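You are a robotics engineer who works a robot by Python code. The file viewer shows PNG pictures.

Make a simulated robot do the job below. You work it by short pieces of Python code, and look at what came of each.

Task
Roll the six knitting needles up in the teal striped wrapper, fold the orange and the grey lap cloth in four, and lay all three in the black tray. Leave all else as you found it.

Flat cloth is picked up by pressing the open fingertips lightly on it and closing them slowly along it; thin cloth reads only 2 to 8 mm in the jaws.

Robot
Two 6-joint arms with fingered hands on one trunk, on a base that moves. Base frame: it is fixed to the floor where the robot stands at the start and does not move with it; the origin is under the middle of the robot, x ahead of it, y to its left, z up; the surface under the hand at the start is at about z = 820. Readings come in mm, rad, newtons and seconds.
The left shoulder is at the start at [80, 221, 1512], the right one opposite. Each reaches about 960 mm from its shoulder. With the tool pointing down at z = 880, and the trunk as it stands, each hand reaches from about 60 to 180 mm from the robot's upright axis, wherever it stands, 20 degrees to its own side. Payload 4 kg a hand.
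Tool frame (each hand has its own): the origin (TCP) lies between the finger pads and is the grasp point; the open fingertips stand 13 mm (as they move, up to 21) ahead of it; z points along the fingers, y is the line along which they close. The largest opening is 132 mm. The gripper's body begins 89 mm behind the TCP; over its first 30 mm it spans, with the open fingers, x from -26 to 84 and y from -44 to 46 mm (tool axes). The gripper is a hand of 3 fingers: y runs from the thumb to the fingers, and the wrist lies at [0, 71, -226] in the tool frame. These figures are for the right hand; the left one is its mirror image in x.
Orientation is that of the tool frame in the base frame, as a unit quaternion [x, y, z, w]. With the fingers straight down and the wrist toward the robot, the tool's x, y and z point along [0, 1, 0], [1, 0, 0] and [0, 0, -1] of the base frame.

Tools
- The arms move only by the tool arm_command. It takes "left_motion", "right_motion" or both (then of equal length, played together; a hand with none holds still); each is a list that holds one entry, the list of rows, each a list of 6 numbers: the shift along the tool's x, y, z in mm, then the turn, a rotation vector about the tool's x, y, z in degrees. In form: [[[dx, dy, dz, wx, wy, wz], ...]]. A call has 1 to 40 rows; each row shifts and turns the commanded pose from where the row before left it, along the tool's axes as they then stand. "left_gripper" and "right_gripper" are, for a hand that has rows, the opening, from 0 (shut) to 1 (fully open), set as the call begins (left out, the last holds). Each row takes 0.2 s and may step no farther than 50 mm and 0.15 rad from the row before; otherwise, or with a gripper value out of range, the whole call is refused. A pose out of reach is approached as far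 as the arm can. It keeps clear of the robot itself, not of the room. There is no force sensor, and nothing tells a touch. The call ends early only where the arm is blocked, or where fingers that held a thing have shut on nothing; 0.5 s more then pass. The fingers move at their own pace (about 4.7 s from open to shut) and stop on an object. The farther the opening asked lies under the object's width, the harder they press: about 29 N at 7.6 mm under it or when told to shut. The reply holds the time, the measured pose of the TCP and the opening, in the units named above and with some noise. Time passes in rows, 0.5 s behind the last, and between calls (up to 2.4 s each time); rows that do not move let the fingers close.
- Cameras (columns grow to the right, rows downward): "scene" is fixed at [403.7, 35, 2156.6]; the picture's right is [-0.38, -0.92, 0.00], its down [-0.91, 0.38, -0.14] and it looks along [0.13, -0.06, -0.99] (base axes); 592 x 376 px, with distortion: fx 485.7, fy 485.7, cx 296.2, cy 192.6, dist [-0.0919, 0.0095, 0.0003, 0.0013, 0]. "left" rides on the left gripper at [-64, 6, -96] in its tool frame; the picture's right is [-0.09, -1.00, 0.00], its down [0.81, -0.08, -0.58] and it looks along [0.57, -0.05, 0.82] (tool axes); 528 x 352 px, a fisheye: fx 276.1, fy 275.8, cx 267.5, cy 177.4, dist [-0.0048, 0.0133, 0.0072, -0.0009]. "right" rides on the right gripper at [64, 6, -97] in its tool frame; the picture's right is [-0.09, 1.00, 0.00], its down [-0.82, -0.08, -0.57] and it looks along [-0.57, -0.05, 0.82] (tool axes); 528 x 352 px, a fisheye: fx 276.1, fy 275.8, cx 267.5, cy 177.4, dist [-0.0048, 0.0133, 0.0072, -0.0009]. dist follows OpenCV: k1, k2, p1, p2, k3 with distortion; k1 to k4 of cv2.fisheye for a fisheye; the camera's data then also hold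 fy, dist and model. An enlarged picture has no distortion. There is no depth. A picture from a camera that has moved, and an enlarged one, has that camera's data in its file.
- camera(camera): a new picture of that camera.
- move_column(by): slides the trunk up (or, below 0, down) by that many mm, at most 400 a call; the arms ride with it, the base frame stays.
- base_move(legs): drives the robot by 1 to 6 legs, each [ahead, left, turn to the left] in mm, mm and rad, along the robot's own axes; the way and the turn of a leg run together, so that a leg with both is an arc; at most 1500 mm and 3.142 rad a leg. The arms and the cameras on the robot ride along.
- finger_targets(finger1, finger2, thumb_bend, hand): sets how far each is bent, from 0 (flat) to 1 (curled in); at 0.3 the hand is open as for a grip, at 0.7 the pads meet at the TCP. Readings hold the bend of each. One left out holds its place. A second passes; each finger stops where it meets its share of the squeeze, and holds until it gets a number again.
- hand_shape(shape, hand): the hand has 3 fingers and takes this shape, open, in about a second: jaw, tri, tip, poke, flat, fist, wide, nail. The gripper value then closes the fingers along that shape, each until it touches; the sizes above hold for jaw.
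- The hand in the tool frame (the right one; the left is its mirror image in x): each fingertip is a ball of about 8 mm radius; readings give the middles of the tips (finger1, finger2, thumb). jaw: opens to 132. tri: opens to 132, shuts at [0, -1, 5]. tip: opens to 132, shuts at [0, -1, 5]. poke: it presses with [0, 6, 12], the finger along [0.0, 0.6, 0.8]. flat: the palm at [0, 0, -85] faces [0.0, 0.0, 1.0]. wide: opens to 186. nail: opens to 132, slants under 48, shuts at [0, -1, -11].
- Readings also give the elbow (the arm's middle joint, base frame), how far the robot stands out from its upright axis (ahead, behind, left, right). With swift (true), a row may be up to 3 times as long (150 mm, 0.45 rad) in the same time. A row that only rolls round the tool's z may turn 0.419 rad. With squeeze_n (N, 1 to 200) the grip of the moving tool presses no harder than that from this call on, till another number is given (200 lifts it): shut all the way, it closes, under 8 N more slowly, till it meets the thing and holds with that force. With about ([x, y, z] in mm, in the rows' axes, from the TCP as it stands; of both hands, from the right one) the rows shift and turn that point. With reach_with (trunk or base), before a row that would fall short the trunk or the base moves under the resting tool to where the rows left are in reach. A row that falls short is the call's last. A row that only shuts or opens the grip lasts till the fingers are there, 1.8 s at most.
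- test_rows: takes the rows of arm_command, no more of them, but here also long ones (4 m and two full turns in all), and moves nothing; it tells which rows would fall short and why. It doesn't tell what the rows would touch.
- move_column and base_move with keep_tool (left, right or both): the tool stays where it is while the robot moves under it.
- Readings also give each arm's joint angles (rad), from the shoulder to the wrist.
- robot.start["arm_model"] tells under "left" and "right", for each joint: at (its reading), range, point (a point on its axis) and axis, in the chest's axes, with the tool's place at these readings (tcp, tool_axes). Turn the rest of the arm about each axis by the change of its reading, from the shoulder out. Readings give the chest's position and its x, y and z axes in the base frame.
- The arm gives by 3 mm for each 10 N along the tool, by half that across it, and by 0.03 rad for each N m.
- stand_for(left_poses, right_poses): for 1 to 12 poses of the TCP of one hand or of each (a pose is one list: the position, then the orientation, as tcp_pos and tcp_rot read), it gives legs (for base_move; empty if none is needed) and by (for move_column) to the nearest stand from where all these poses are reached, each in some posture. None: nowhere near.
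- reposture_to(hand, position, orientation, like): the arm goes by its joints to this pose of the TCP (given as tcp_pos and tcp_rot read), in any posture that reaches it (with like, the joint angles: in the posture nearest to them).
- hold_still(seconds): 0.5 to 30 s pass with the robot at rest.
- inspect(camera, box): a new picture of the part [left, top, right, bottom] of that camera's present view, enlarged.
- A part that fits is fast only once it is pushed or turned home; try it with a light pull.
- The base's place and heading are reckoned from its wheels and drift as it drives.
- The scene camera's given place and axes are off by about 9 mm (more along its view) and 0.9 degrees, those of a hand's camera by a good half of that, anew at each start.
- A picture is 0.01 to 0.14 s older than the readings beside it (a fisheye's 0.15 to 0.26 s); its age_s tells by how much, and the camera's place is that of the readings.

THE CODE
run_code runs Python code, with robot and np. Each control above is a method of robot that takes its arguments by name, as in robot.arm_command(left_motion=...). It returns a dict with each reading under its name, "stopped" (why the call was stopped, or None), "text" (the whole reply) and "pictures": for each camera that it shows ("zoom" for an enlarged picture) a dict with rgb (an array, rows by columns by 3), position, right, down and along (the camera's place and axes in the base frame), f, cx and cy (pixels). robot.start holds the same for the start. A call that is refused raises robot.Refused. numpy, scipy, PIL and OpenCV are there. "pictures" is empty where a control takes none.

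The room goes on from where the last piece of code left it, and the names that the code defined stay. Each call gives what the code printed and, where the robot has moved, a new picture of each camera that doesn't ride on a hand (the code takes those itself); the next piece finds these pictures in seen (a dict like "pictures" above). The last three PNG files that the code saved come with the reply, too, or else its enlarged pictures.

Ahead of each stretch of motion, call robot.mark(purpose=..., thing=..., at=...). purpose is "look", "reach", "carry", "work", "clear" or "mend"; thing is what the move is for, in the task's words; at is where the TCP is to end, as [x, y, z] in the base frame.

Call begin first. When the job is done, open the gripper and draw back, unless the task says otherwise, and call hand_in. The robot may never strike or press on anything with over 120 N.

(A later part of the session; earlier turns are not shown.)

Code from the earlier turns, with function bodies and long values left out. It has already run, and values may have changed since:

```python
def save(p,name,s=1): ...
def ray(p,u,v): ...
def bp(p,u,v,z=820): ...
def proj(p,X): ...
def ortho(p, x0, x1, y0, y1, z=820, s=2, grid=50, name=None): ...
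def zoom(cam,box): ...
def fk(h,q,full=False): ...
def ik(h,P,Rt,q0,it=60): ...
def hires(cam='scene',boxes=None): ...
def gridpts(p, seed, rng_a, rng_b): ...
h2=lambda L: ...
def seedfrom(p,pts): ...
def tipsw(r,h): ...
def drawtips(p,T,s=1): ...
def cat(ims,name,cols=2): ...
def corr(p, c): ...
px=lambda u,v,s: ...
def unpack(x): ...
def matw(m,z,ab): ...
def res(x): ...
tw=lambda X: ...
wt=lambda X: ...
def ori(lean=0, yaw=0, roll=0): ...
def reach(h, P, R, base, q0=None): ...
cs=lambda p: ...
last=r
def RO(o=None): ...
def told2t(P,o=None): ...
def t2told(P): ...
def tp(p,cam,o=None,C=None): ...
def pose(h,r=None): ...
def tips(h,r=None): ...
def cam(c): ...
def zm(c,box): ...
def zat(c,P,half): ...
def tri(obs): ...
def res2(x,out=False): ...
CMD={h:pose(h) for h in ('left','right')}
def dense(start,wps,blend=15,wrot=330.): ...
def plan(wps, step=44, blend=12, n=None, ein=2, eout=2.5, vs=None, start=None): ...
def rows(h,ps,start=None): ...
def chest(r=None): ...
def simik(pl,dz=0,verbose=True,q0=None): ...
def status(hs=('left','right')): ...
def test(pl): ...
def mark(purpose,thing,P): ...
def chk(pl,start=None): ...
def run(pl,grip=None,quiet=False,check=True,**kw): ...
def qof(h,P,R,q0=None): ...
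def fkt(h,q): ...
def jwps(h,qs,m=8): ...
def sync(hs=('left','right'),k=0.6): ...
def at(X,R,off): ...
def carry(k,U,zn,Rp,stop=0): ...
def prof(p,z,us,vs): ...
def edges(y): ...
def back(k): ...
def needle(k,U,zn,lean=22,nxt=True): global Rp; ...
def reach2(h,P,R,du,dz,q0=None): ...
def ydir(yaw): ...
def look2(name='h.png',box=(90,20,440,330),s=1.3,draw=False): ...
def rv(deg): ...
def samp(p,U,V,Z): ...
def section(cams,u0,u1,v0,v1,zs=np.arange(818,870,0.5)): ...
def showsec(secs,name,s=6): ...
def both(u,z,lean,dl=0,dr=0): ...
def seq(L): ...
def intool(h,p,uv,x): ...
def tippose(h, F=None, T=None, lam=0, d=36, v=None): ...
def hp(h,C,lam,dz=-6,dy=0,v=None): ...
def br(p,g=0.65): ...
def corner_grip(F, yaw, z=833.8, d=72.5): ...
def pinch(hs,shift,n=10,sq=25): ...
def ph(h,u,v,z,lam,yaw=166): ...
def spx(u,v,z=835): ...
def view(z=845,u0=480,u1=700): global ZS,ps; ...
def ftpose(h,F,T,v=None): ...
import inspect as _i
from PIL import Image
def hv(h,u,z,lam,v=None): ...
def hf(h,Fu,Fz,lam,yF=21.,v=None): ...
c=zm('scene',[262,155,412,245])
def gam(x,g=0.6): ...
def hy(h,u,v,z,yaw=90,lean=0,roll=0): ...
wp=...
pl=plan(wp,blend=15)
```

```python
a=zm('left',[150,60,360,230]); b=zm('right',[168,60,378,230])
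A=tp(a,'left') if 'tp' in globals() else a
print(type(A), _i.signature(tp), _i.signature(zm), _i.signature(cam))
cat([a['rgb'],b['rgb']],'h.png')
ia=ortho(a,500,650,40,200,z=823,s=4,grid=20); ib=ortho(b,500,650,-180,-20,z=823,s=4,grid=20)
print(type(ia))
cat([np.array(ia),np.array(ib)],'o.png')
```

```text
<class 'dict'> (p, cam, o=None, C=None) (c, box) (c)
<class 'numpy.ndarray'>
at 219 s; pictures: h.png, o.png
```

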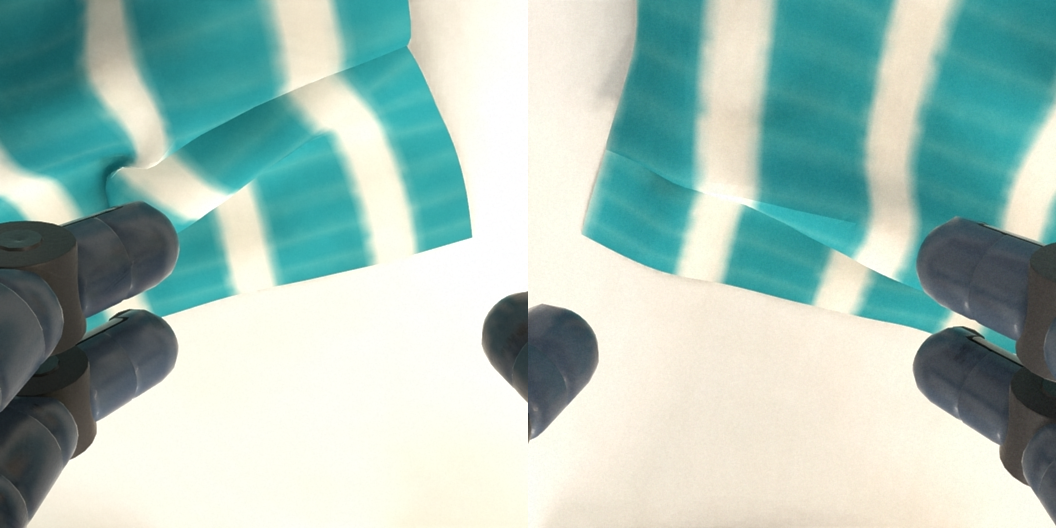

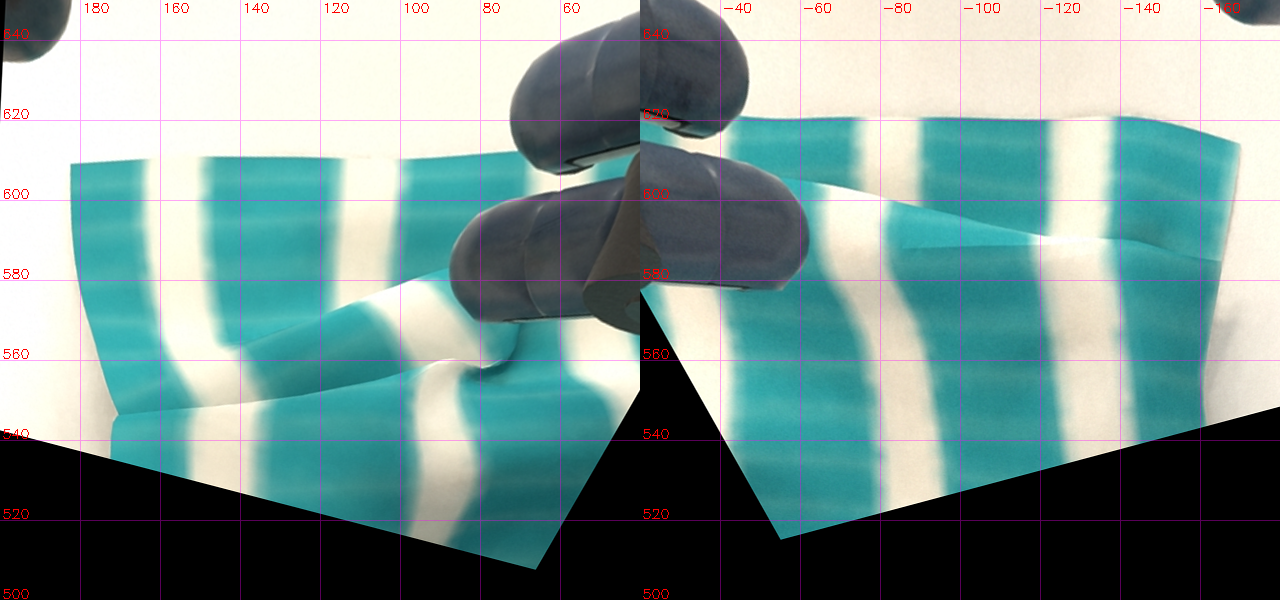

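```python
def gaps(hs=('left','right')):
    out={}
    for h in hs:
        t=np.array(last[h+'_fingertips']); out[h]=(np.round(t[0,1]-t[2,1],1),np.round(t[1,1]-t[2,1],1))
    return out
def close(shift,n=10,sq=25,op=0):
    pl=plan({h:[(CMD[h][0]+np.array(s,float),CMD[h][1])] for h,s in shift.items()},n=n,ein=1,eout=1)
    run(pl,{h:op for h in shift},squeeze_n=sq)
    print('gaps',gaps(tuple(shift)))
wp={'left':[hy('left',594,143,865,92),hy('left',595,143,833.8,90)],
    'right':[hy('right',603,-128,865,92),hy('right',605,-128,833.8,90)]}
pl=plan(wp,blend=10,n=7)
mark('reach','teal striped wrapper',wp['left'][-1][0])
run(pl,{'left':51,'right':51})
look2('h0.png')
close({'left':(0,-9,0),'right':(0,9,0)},n=10)
look2('h.png')
```

```text
left P [595.  143.1 835.3] err [0.  0.1 1.5] rerr [ 0.  -0.1 -0. ] w 50.1 tips [[-12.0, 33.3, 4.4], [11.8, 32.3, 4.2], [-1.0, -33.9, 3.6]] q [-0.36, 0.328, 0.0, 1.037, -0.646, -1.639, -1.152]
right P [ 606.  -127.9  834.7] err [1.  0.1 0.9] rerr [ 0.2 -0.1 -0.2] w 51.0 tips [[12.1, 33.4, 5.1], [-12.0, 33.4, 4.5], [0.0, -33.2, 2.9]] q [-0.295, 0.337, 0.0, 1.023, -0.663, -1.585, -1.213]
t 220.5 stopped None chest z 1511.7
left P [594.7 134.5 835.1] err [-0.3  0.5  1.3] rerr [ 0.  -0.1 -0. ] w 2.1 tips [[-12.3, 11.9, 1.7], [10.4, 9.0, 5.5], [-0.8, -0.4, 1.0]] q [-0.377, 0.339, 0.0, 1.021, -0.642, -1.644, -1.136]
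right P [ 605.7 -119.2  834.9] err [ 0.7 -0.2  1.1] rerr [ 0.1 -0.2 -0.3] w 0.3 tips [[12.4, 14.0, 1.5], [-11.6, 10.0, 5.3], [0.1, 2.5, 1.5]] q [-0.312, 0.344, 0.0, 1.012, -0.66, -1.593, -1.196]
t 225.9 stopped None chest z 1511.6
gaps {'left': (np.float64(12.3), np.float64(9.4)), 'right': (np.float64(11.5), np.float64(7.5))}
at 227 s; pictures: scene, h0.png, h.png
```

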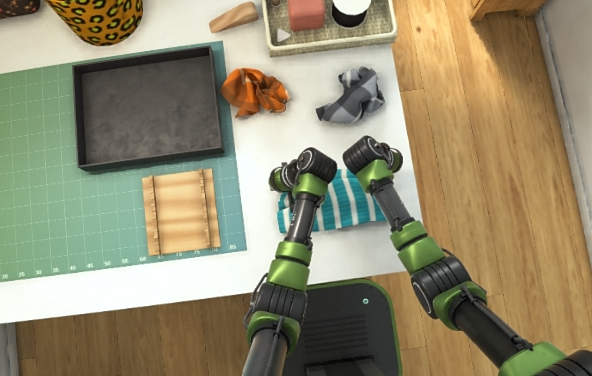

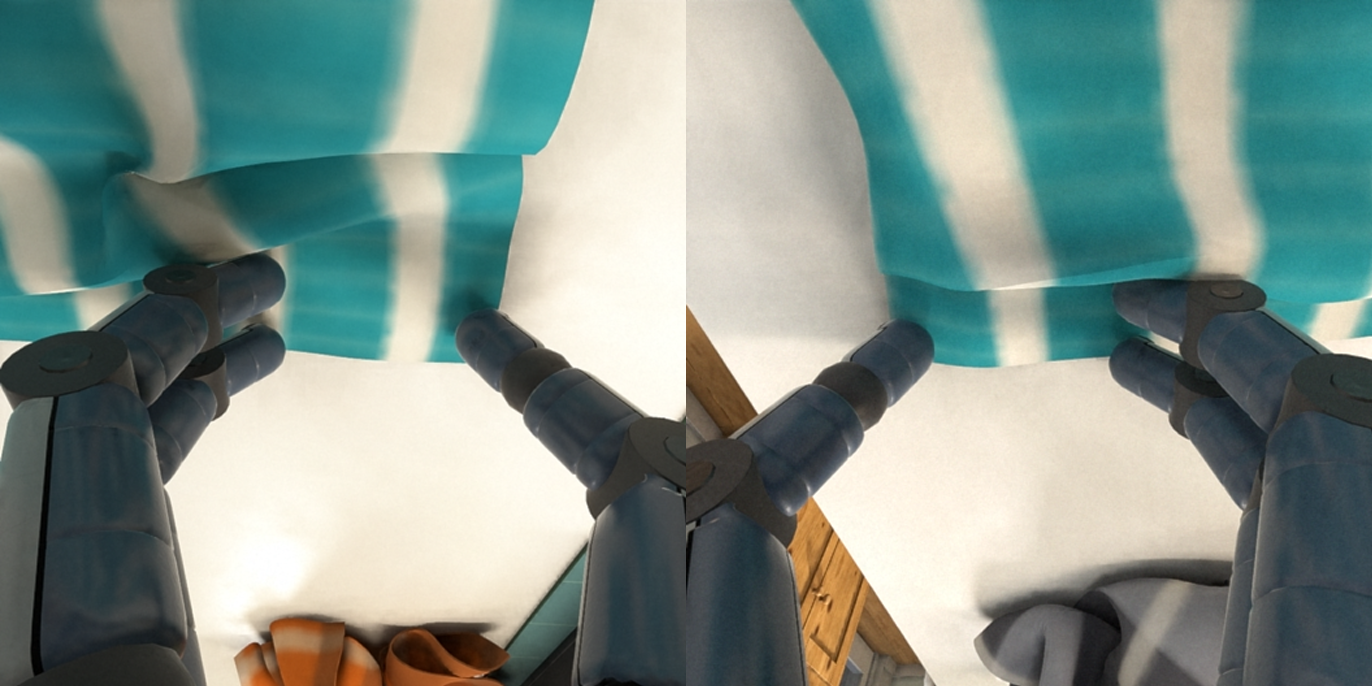

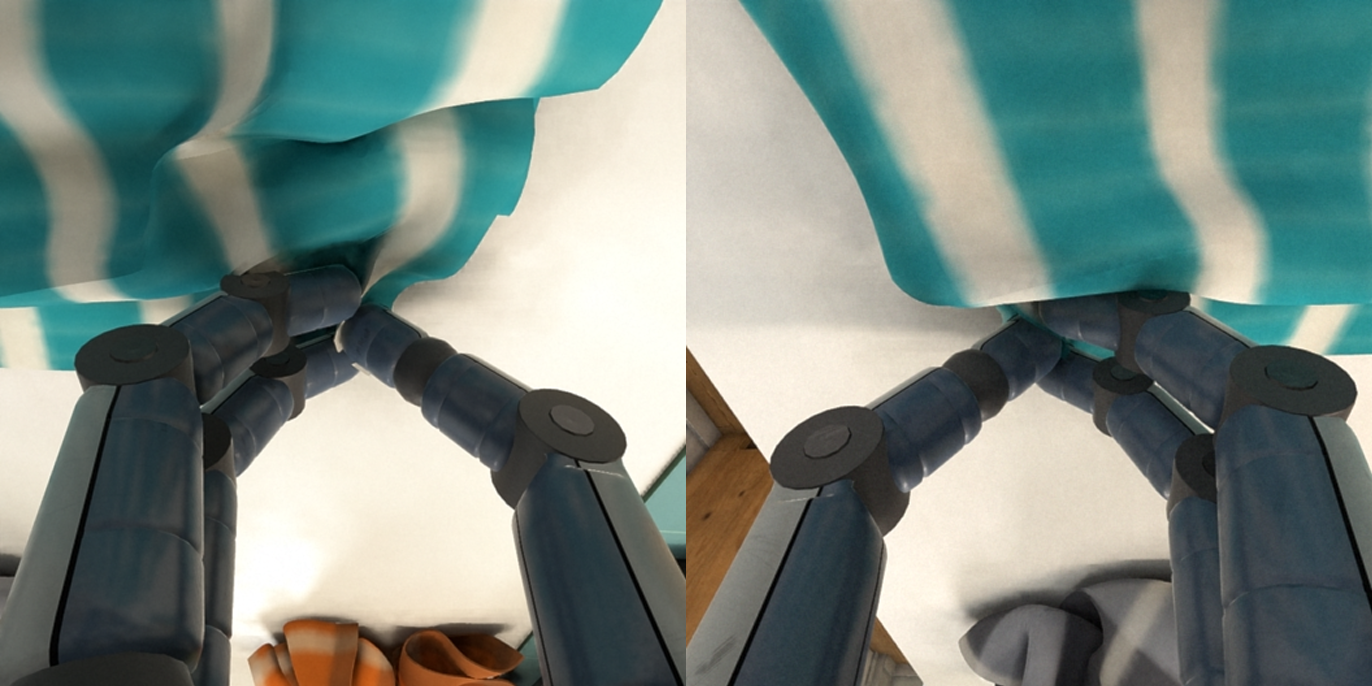

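```python
YL,YR=134.,-119.
def h2(u,z,roll=0,yaw=90,lean=0,dl=0,dr=0):
    return {'left':hy('left',u+dl,YL,z,yaw,lean,roll),'right':hy('right',u+dr,YR,z,yaw,lean,roll)}
def sq_(L): return {h:[w[h] for w in L] for h in L[0]}
wp=sq_([h2(590,865,0,dl=-3,dr=5),h2(545,935,0,95),h2(450,985,0,100)])
pl=plan(wp,blend=25,step=36)
mark('mend','teal striped wrapper',wp['left'][-1][0])
run(pl)
print(gaps())
c=zm('scene',[245,125,425,260]); Image.fromarray(np.array(ortho(c,380,700,-220,240,z=828,s=2.3))).save('s.png')
look2('h.png')
```

```text
left hand would fall short row 7, 8 (row 7: joint 5 at its end (1 is at the shoulder); short by 10.0 mm and 0.0 rad; the last pose is in reach with the trunk moved by 50.0 mm; with reach_with the robot looks for a place from which the rows are in reach)
Traceback (most recent call last):
  File "code85", line 8, in <module>
    run(pl)
    ~~~^^^^
  File "code16", line 11, in run
    if check and not chk(pl): raise RuntimeError('would fall short')
                              ^^^^^^^^^^^^^^^^^^^^^^^^^^^^^^^^^^^^^^
RuntimeError: would fall short
at 227 s; pictures: scene
```

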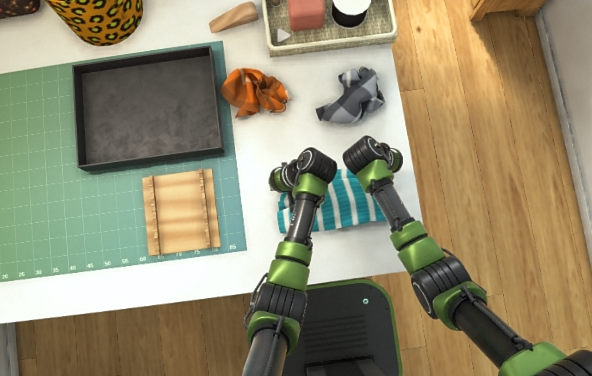

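```python
wp=sq_([h2(590,865,4,dl=-3,dr=5),h2(540,925,14,93),h2(440,960,25,95)])
pl=plan(wp,blend=25,step=36)
mark('mend','teal striped wrapper',wp['left'][-1][0])
run(pl)
print(gaps())
def top(u0=380,u1=700,v0=-220,v1=240,z=828,s=2.3,box=(245,125,425,260),name='s.png'):
    c=zm('scene',list(box)); Image.fromarray(np.array(ortho(c,u0,u1,v0,v1,z=z,s=s))).save(name); return c
c=top()
look2('h.png')
```

```text
left P [439.9 134.  960.9] err [-0.1 -0.   0.9] rerr [0.2 0.  0.2] w 2.1 tips [[-12.3, 11.9, 1.7], [10.4, 9.0, 5.5], [-0.8, -0.4, 1.0]] q [-0.721, -0.312, 0.0, 2.058, -0.822, -1.82, -0.948]
right P [ 440.8 -119.   960.5] err [ 0.8 -0.   0.5] rerr [ 0.2 -0.  -0.2] w 0.0 tips [[12.4, 14.0, 1.5], [-11.6, 10.0, 5.3], [0.1, 2.5, 1.5]] q [-0.604, -0.368, 0.0, 2.1, -0.81, -1.712, -1.026]
t 229.6 stopped None chest z 1511.6
{'left': (np.float64(12.3), np.float64(9.4)), 'right': (np.float64(11.5), np.float64(7.5))}
at 230 s; pictures: scene, s.png, h.png
```

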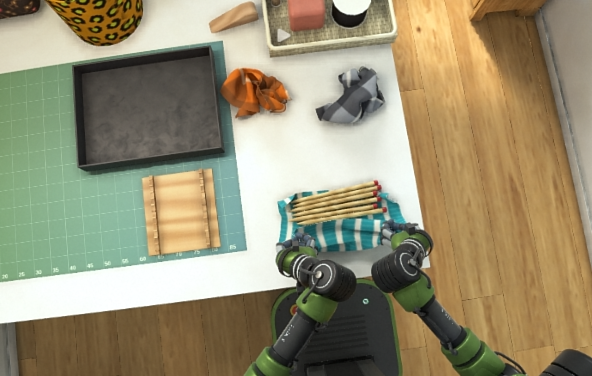

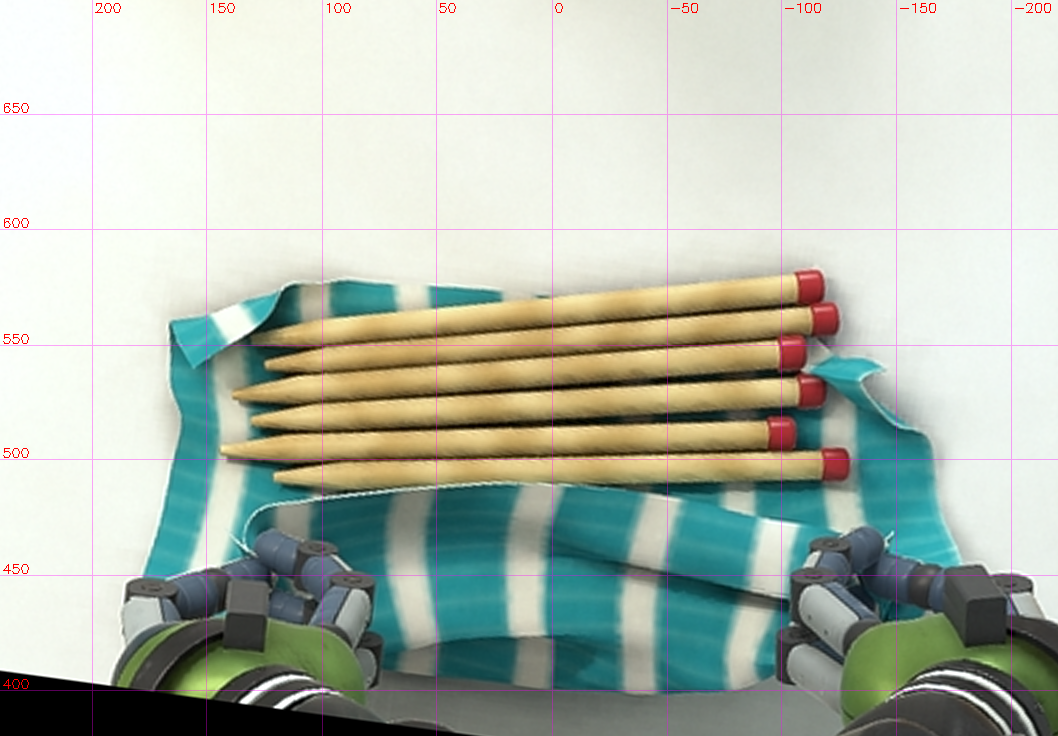

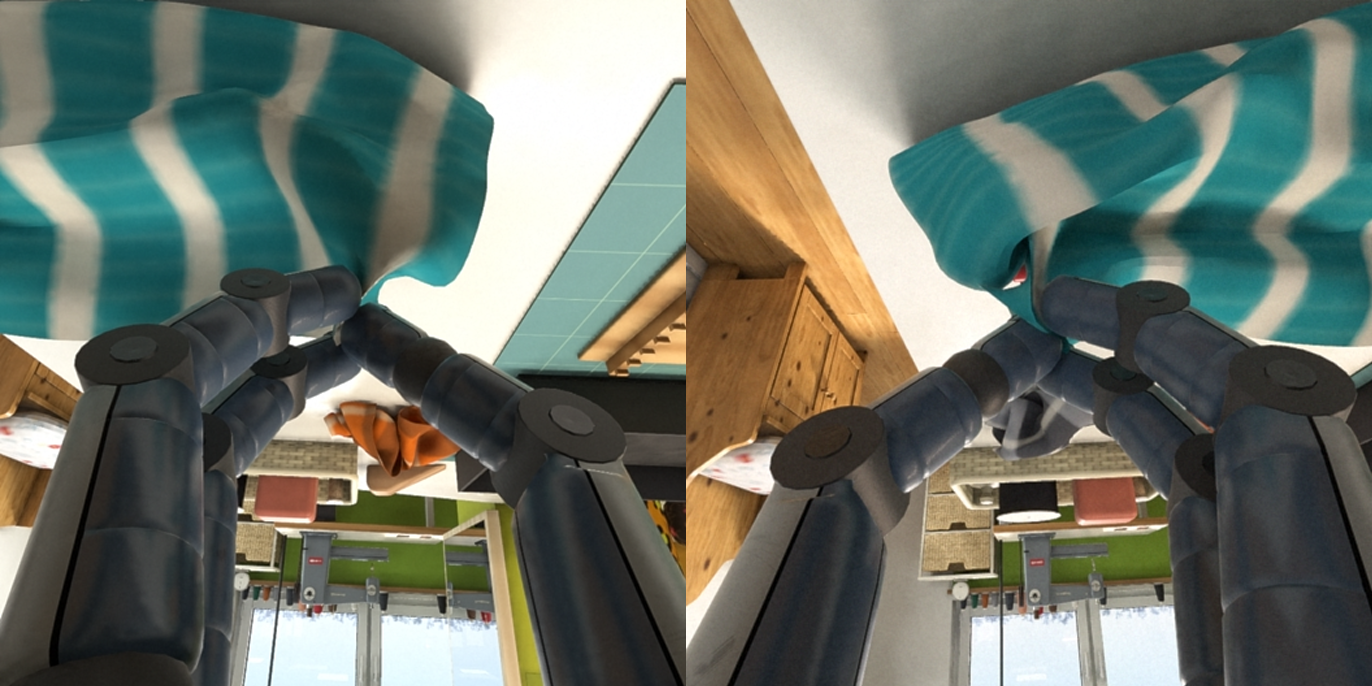

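```python
wp=sq_([h2(370,935,24,98),h2(310,875,18,100),h2(288,836,12,100)])
pl=plan(wp,blend=25,step=36)
simik(pl)
mark('mend','teal striped wrapper',wp['left'][-1][0])
run(pl)
print(gaps())
c=top(230,640,box=(245,145,435,300))
look2('h.png')
```

```text
left n 8 max err 0.1 at 7 qmin [-1.08 -0.48  0.    1.84 -0.81 -1.85 -0.94] qmax [-0.72 -0.32  0.    2.07 -0.57 -1.81 -0.61] dq 0.09
right n 8 max err 0.1 at 0 qmin [-0.97 -0.56  0.    1.88 -0.81 -1.74 -1.02] qmax [-0.62 -0.38  0.    2.11 -0.61 -1.71 -0.69] dq 0.09
left P [288.  134.3 836.9] err [0.  0.3 0.9] rerr [0.4 0.  0.2] w 2.1 tips [[-12.3, 11.9, 1.7], [10.4, 9.0, 5.5], [-0.8, -0.4, 1.0]] q [-1.094, -0.457, 0.0, 1.841, -0.562, -1.854, -0.59]
right P [ 287.7 -118.6  836.5] err [-0.3  0.4  0.5] rerr [ 0.3 -0.  -0. ] w 0.0 tips [[12.4, 14.0, 1.5], [-11.6, 10.0, 5.3], [-0.1, 2.6, 2.4]] q [-0.983, -0.541, 0.0, 1.887, -0.604, -1.742, -0.679]
t 232.9 stopped None chest z 1511.6
{'left': (np.float64(12.3), np.float64(9.4)), 'right': (np.float64(11.4), np.float64(7.4))}
at 233 s; pictures: scene, s.png, h.png
```

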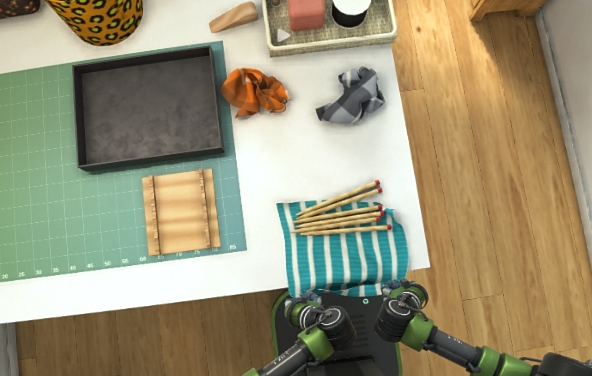

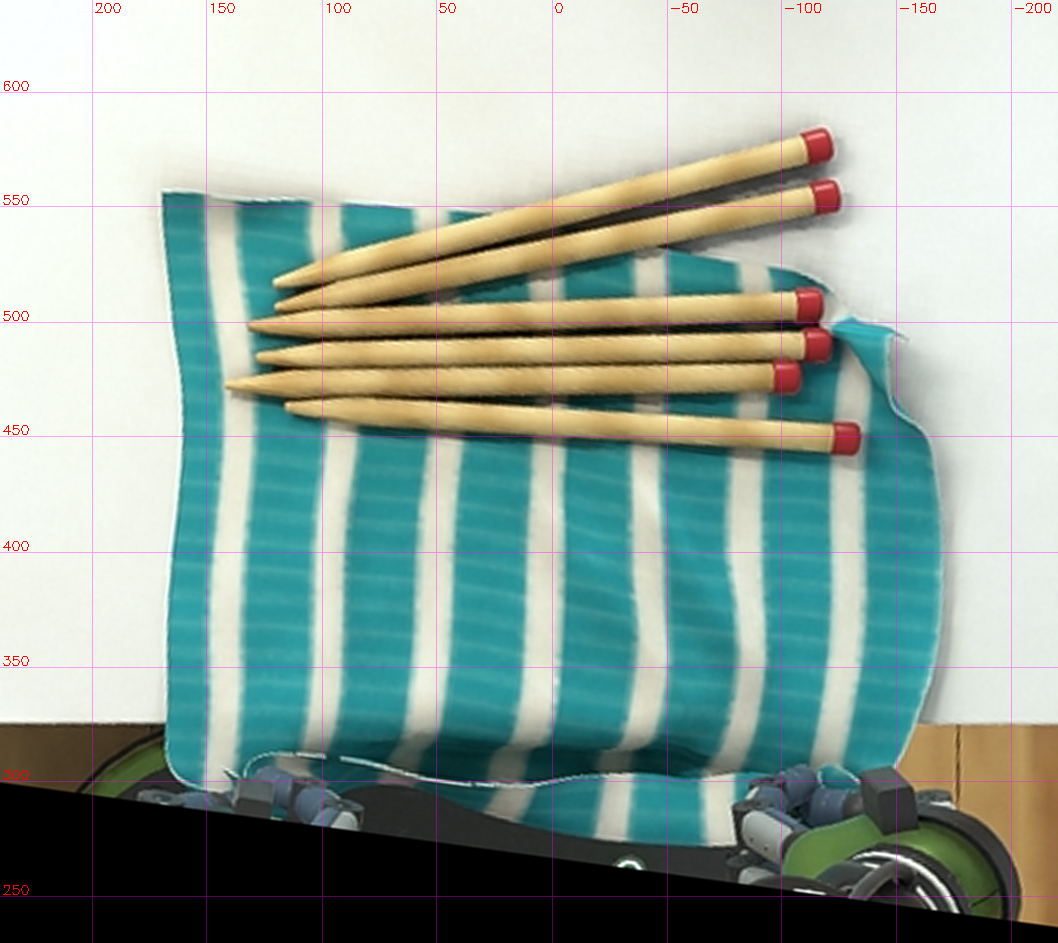

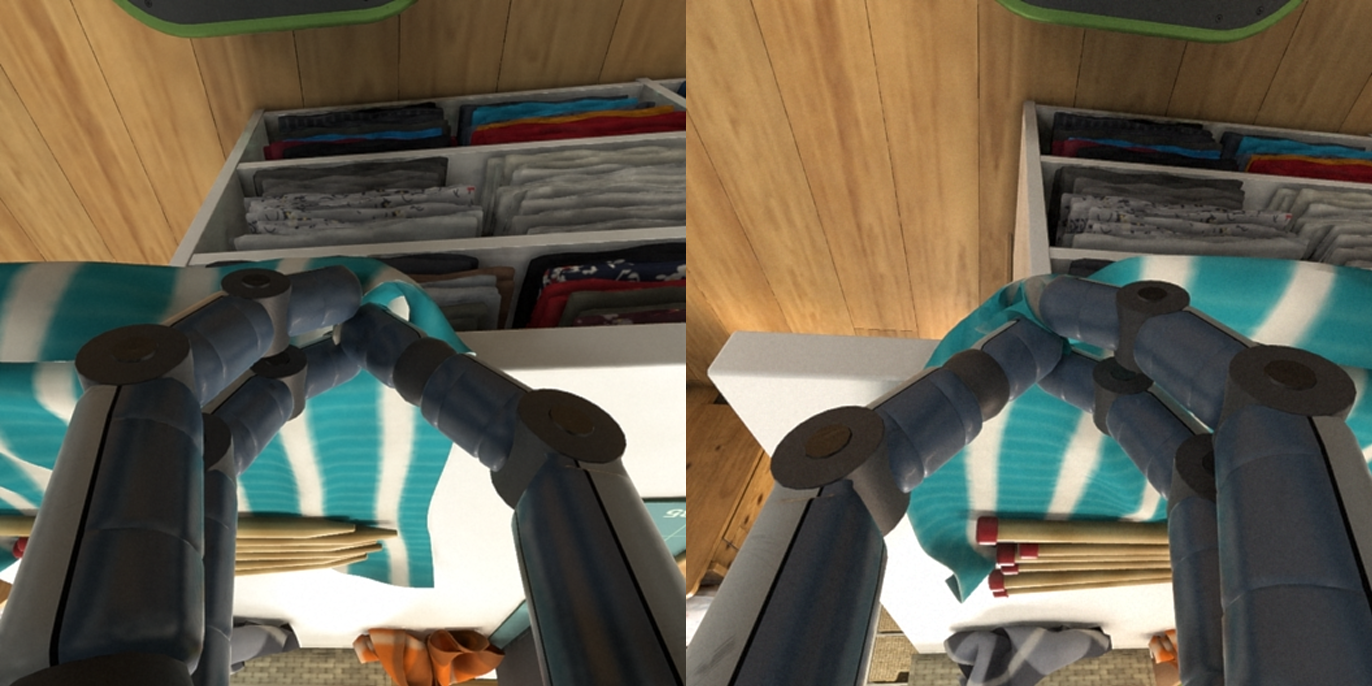

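```python
SHELF=(cam('left'),cam('right'))
wp={'left':[hy('left',287,134,842,100,0,12),hy('left',292,136,862,100,0,10)],'right':[hy('right',287,-119,842,100,0,12),hy('right',292,-121,862,100,0,10)]}
pl=plan(wp,n=6,blend=3,ein=4,eout=1)
mark('clear','teal striped wrapper',wp['left'][-1][0])
run(pl,{'left':51,'right':51},quiet=True)
def ht(h,T,yaw,lean,roll=0,yT=-33.5):
    R=hy(h,0,0,0,yaw,lean,roll)[1]; return (np.array(T,float)-R@np.array([0,yT,4.]),R)
wp={'left':[hy('left',330,140,895,98,4,8),hy('left',470,135,900,92,14,2),ht('left',(543,158,858),90,20)],
    'right':[hy('right',330,-115,895,98,0,8),hy('right',500,-65,900,86,0,2),hy('right',594,-38,868,80)]}
pl=plan(wp,blend=25)
simik(pl)
for h in wp:
    P,R=wp[h][-1]; print(h,np.round(P),np.round(P+R@np.array([0,71,-226])))
mark('mend','knitting needles',wp['right'][-1][0])
run(pl)
c=top(300,640,box=(245,145,435,300))
look2('h.png')
```

```text
left n 10 max err 0.1 at 9 qmin [-0.97 -0.46  0.    1.47 -0.59 -1.88 -1.33] qmax [-0.25  0.11  0.    1.99 -0.34 -1.67 -0.77] dq 0.15
right n 10 max err 0.1 at 2 qmin [-0.87 -0.52  0.    0.95 -0.66 -1.94 -1.14] qmax [-0.46  0.44  0.    1.99 -0.57 -1.8  -0.85] dq 0.22
left [543. 128. 873.] [ 543.  138. 1110.]
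right [594. -38. 868.] [ 606.   32. 1094.]
left P [543.9 128.8 874. ] err [0.9 0.9 0.8] rerr [0.  0.  0.1] w 51.0 tips [[-11.6, 33.0, 5.6], [12.5, 33.5, 5.2], [-0.1, -33.8, 3.3]] q [-0.253, 0.093, 0.0, 1.501, -0.339, -1.679, -1.328]
right P [594.6 -38.1 868.3] err [ 0.6 -0.1  0.3] rerr [0.2 0.  0.1] w 50.7 tips [[11.5, 34.5, 4.4], [-11.8, 32.8, 4.5], [-0.4, -35.1, 3.5]] q [-0.457, 0.417, 0.0, 1.002, -0.567, -1.826, -0.981]
t 237.8 stopped None chest z 1511.6
at 238 s; pictures: scene, s.png, h.png
```

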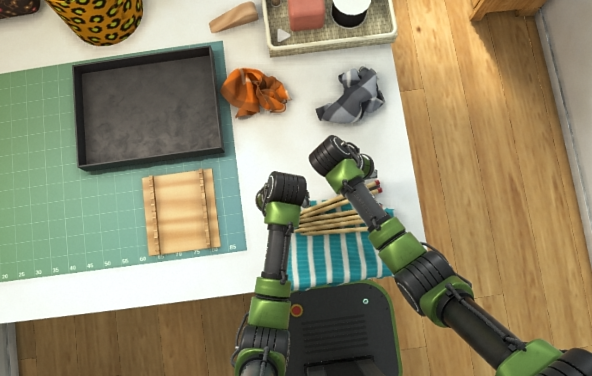

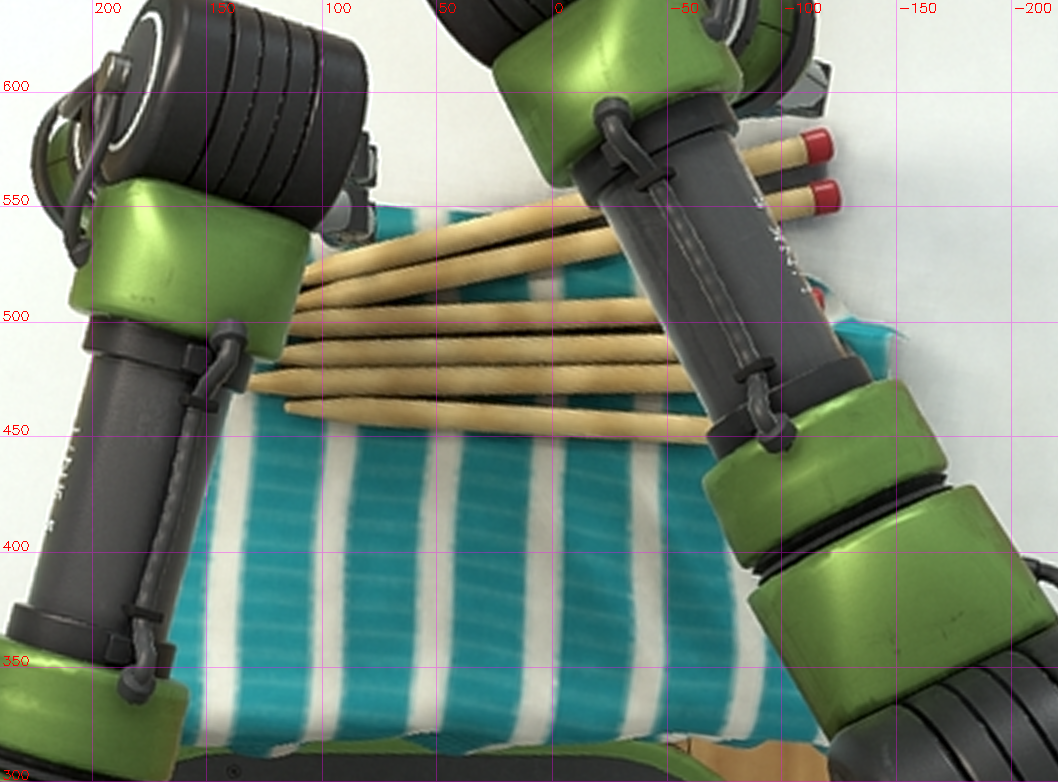

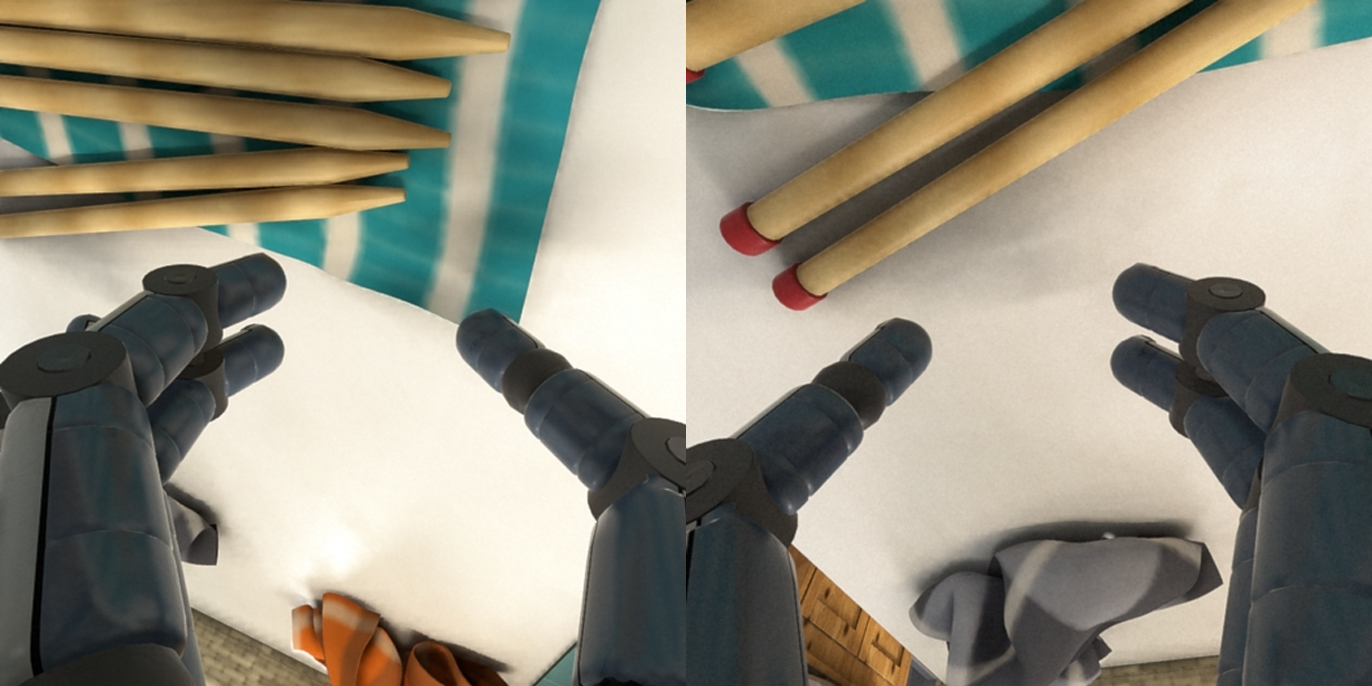

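```python
wp={'left':[ht('left',(543,158,840),90,21),ht('left',(543,158,830.2),90,22)],
    'right':[hy('right',593,-40,848,80),hy('right',588,-40,838.5,80)]}
pl=plan(wp,blend=5,n=5)
mark('reach','knitting needles',wp['right'][-1][0])
run(pl,quiet=True)
pl=plan({'right':[hy('right',535,-40,838.5,80)]},n=9,ein=1.5,eout=2)
mark('mend','knitting needles',[535,-40,838.5])
run(pl)
c=top(300,640,box=(245,145,435,300))
look2('h.png')
```

```text
right P [536.  -40.6 839.2] err [ 1.  -0.6  0.7] rerr [0.2 0.  0.2] w 50.7 tips [[11.5, 34.5, 4.4], [-11.8, 32.8, 4.5], [-0.4, -35.1, 3.5]] q [-0.506, 0.265, 0.0, 1.141, -0.548, -1.838, -0.93]
t 242.3 stopped None chest z 1511.7
at 243 s; pictures: scene, s.png, h.png
```

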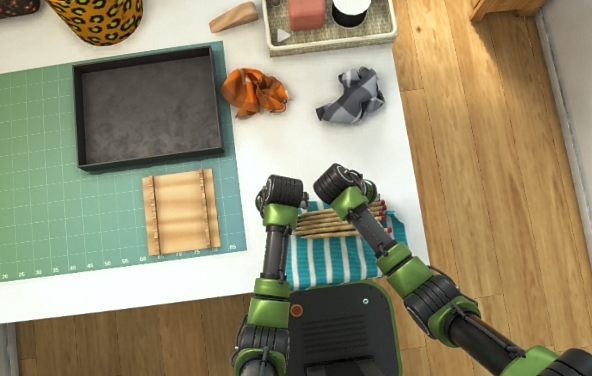

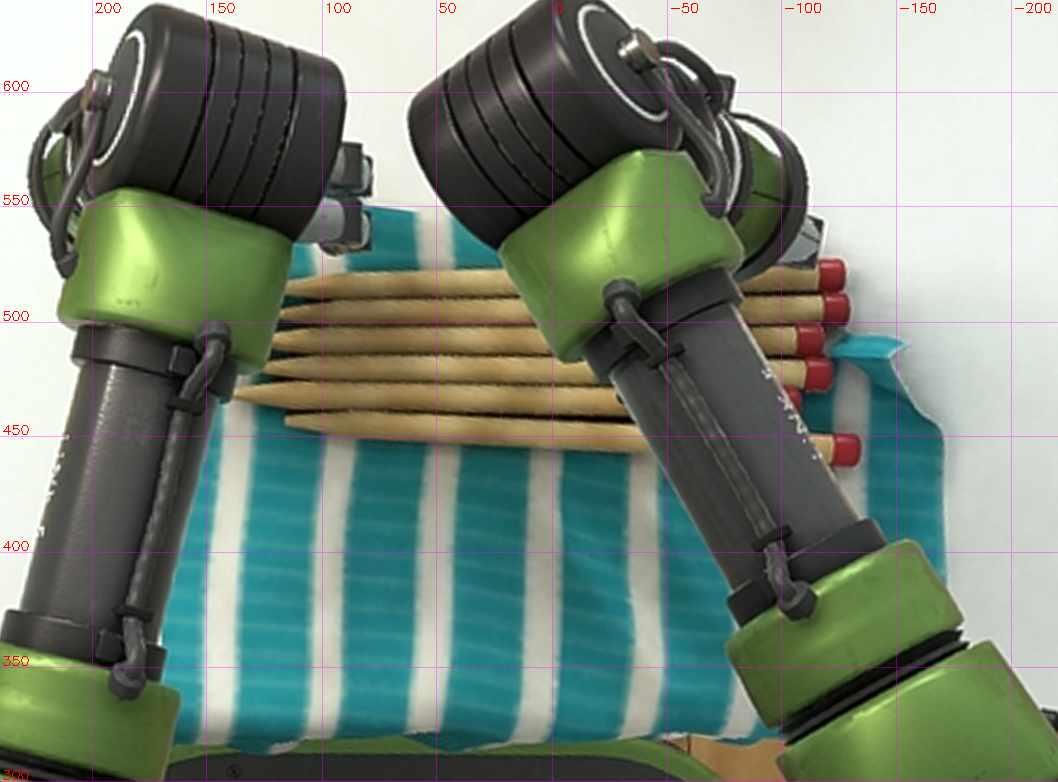

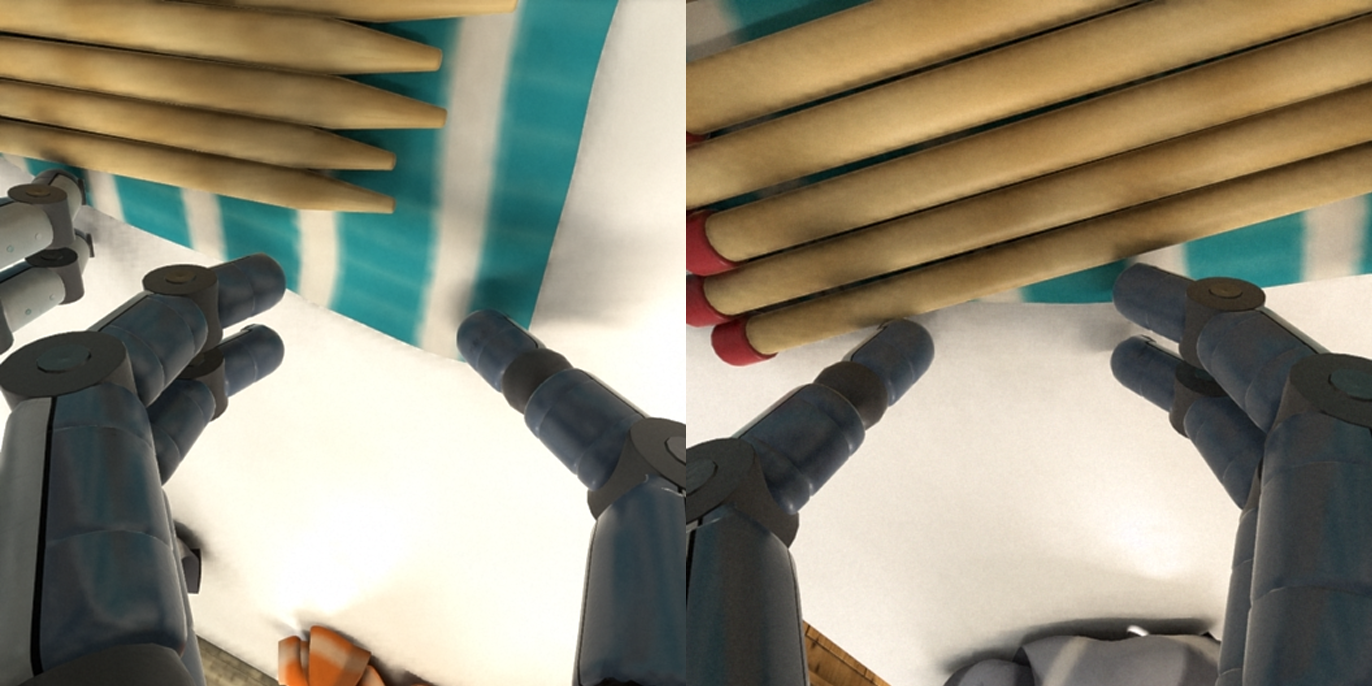

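```python
c=zat('scene',[490,-135,828],14) if False else zm('scene',[368,192,418,242])
Image.fromarray(np.array(ortho(c,430,550,-185,-65,z=826,s=8,grid=10))).save('s.png')
b=zm('right',[0,60,200,260]); Image.fromarray(b['rgb']).save('h.png')
```

```text
at 243 s; pictures: s.png, h.png
```

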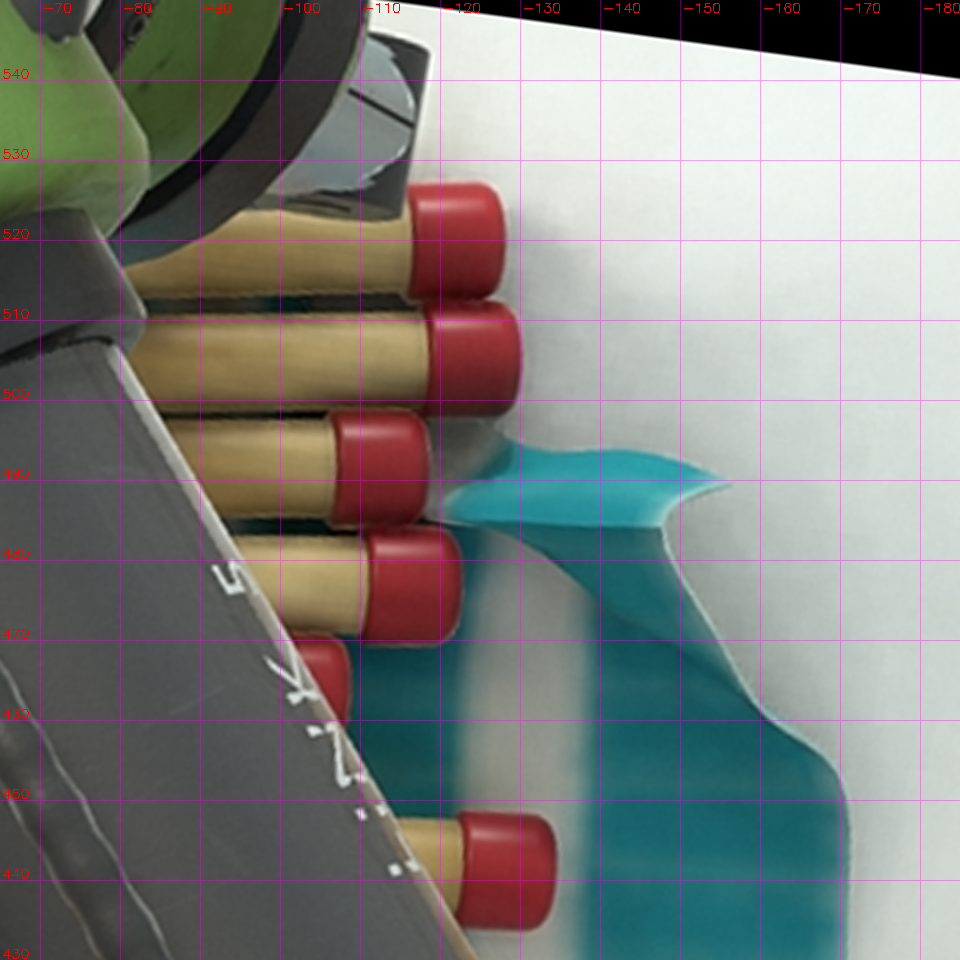

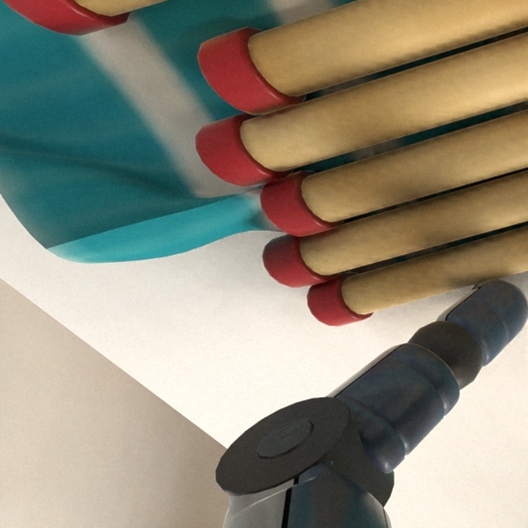

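```python
yT=-34.5
wp={'right':[ht('right',(538,-80,836),80,0,yT=yT),ht('right',(545,-125,836),76,0,yT=yT),ht('right',(536,-149,835),70,0,yT=yT),ht('right',(514,-149,833),62,0,yT=yT)]}
pl=plan(wp,blend=8,step=26)
simik(pl)
mark('mend','knitting needles',wp['right'][-1][0])
run(pl,quiet=True)
print(tips('right'))
wp={'right':[ht('right',(514,-122,833),62,0,yT=yT)]}
run(plan(wp,n=5))
print(tips('right'))
c=zm('scene',[360,185,425,250])
Image.fromarray(np.array(ortho(c,420,570,-190,-40,z=826,s=6,grid=10))).save('s.png')
look2('h.png')
```

```text
right n 8 max err 0.1 at 0 qmin [-0.5   0.22  0.    1.1  -0.57 -1.91 -0.96] qmax [-0.32  0.29  0.    1.19 -0.49 -1.81 -0.82] dq 0.06
[[ 537.011  -83.372  833.35 ]
 [ 556.77   -95.837  833.251]
 [ 515.378 -148.79   833.551]]
right P [530.8 -92.5 837.5] err [ 0.6 -0.9  0.5] rerr [ 0.1 -0.  -0.1] w 50.7 tips [[11.5, 34.5, 4.4], [-11.8, 32.8, 4.5], [0.1, -34.9, 5.1]] q [-0.377, 0.234, 0.0, 1.18, -0.466, -1.936, -0.763]
t 246.6 stopped None chest z 1511.6
[[ 536.847  -56.621  833.173]
 [ 556.605  -69.086  833.052]
 [ 514.243 -123.218  832.335]]
at 247 s; pictures: scene, s.png, h.png
```

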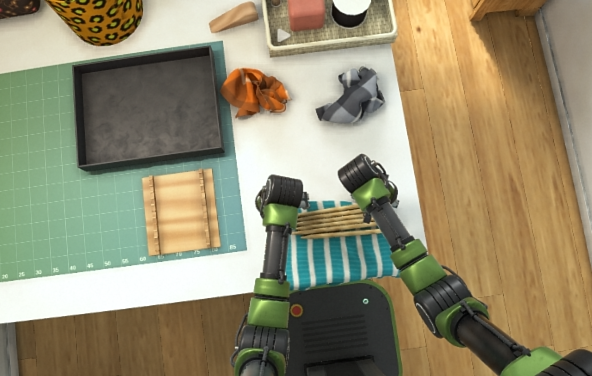

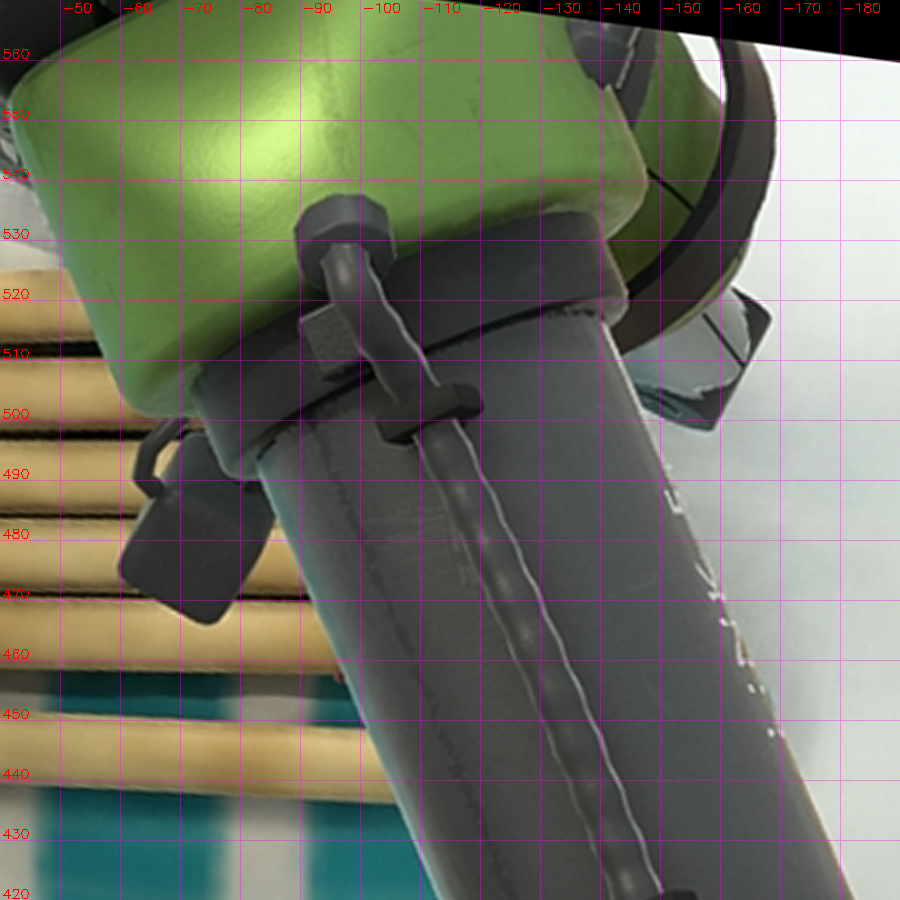

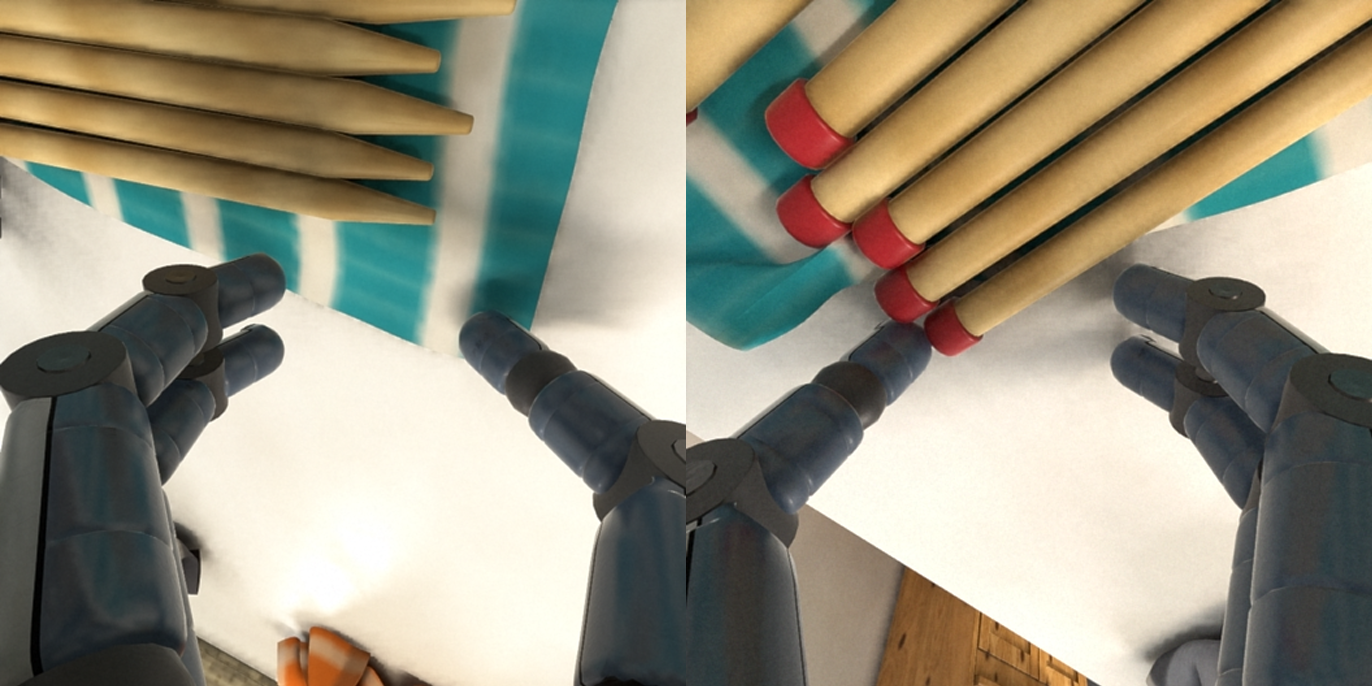

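```python
wp={'right':[ht('right',(522,-131,834),66,0,yT=yT),ht('right',(539,-127,834.5),75,0,yT=yT),ht('right',(539,-96,834.5),77,0,yT=yT),ht('right',(525,-92,834.5),77,0,yT=yT),ht('right',(495,-92,834.5),76,0,yT=yT)]}
pl=plan(wp,blend=4,step=11)
mark('mend','knitting needles',wp['right'][-1][0])
run(pl)
print(tips('right'))
c=top(300,640,box=(245,145,435,300))
look2('h.png')
```

```text
right P [504.  -59.4 838.8] err [ 0.6 -0.9  0.3] rerr [-0.2 -0.   0.1] w 50.7 tips [[11.5, 34.5, 4.4], [-11.8, 32.8, 4.5], [0.1, -34.9, 5.1]] q [-0.499, 0.166, 0.0, 1.271, -0.532, -1.902, -0.89]
t 250.5 stopped None chest z 1511.7
[[501.139 -23.159 834.255]
 [523.344 -30.422 834.185]
 [495.488 -93.264 833.835]]
at 252 s; pictures: scene, s.png, h.png
```

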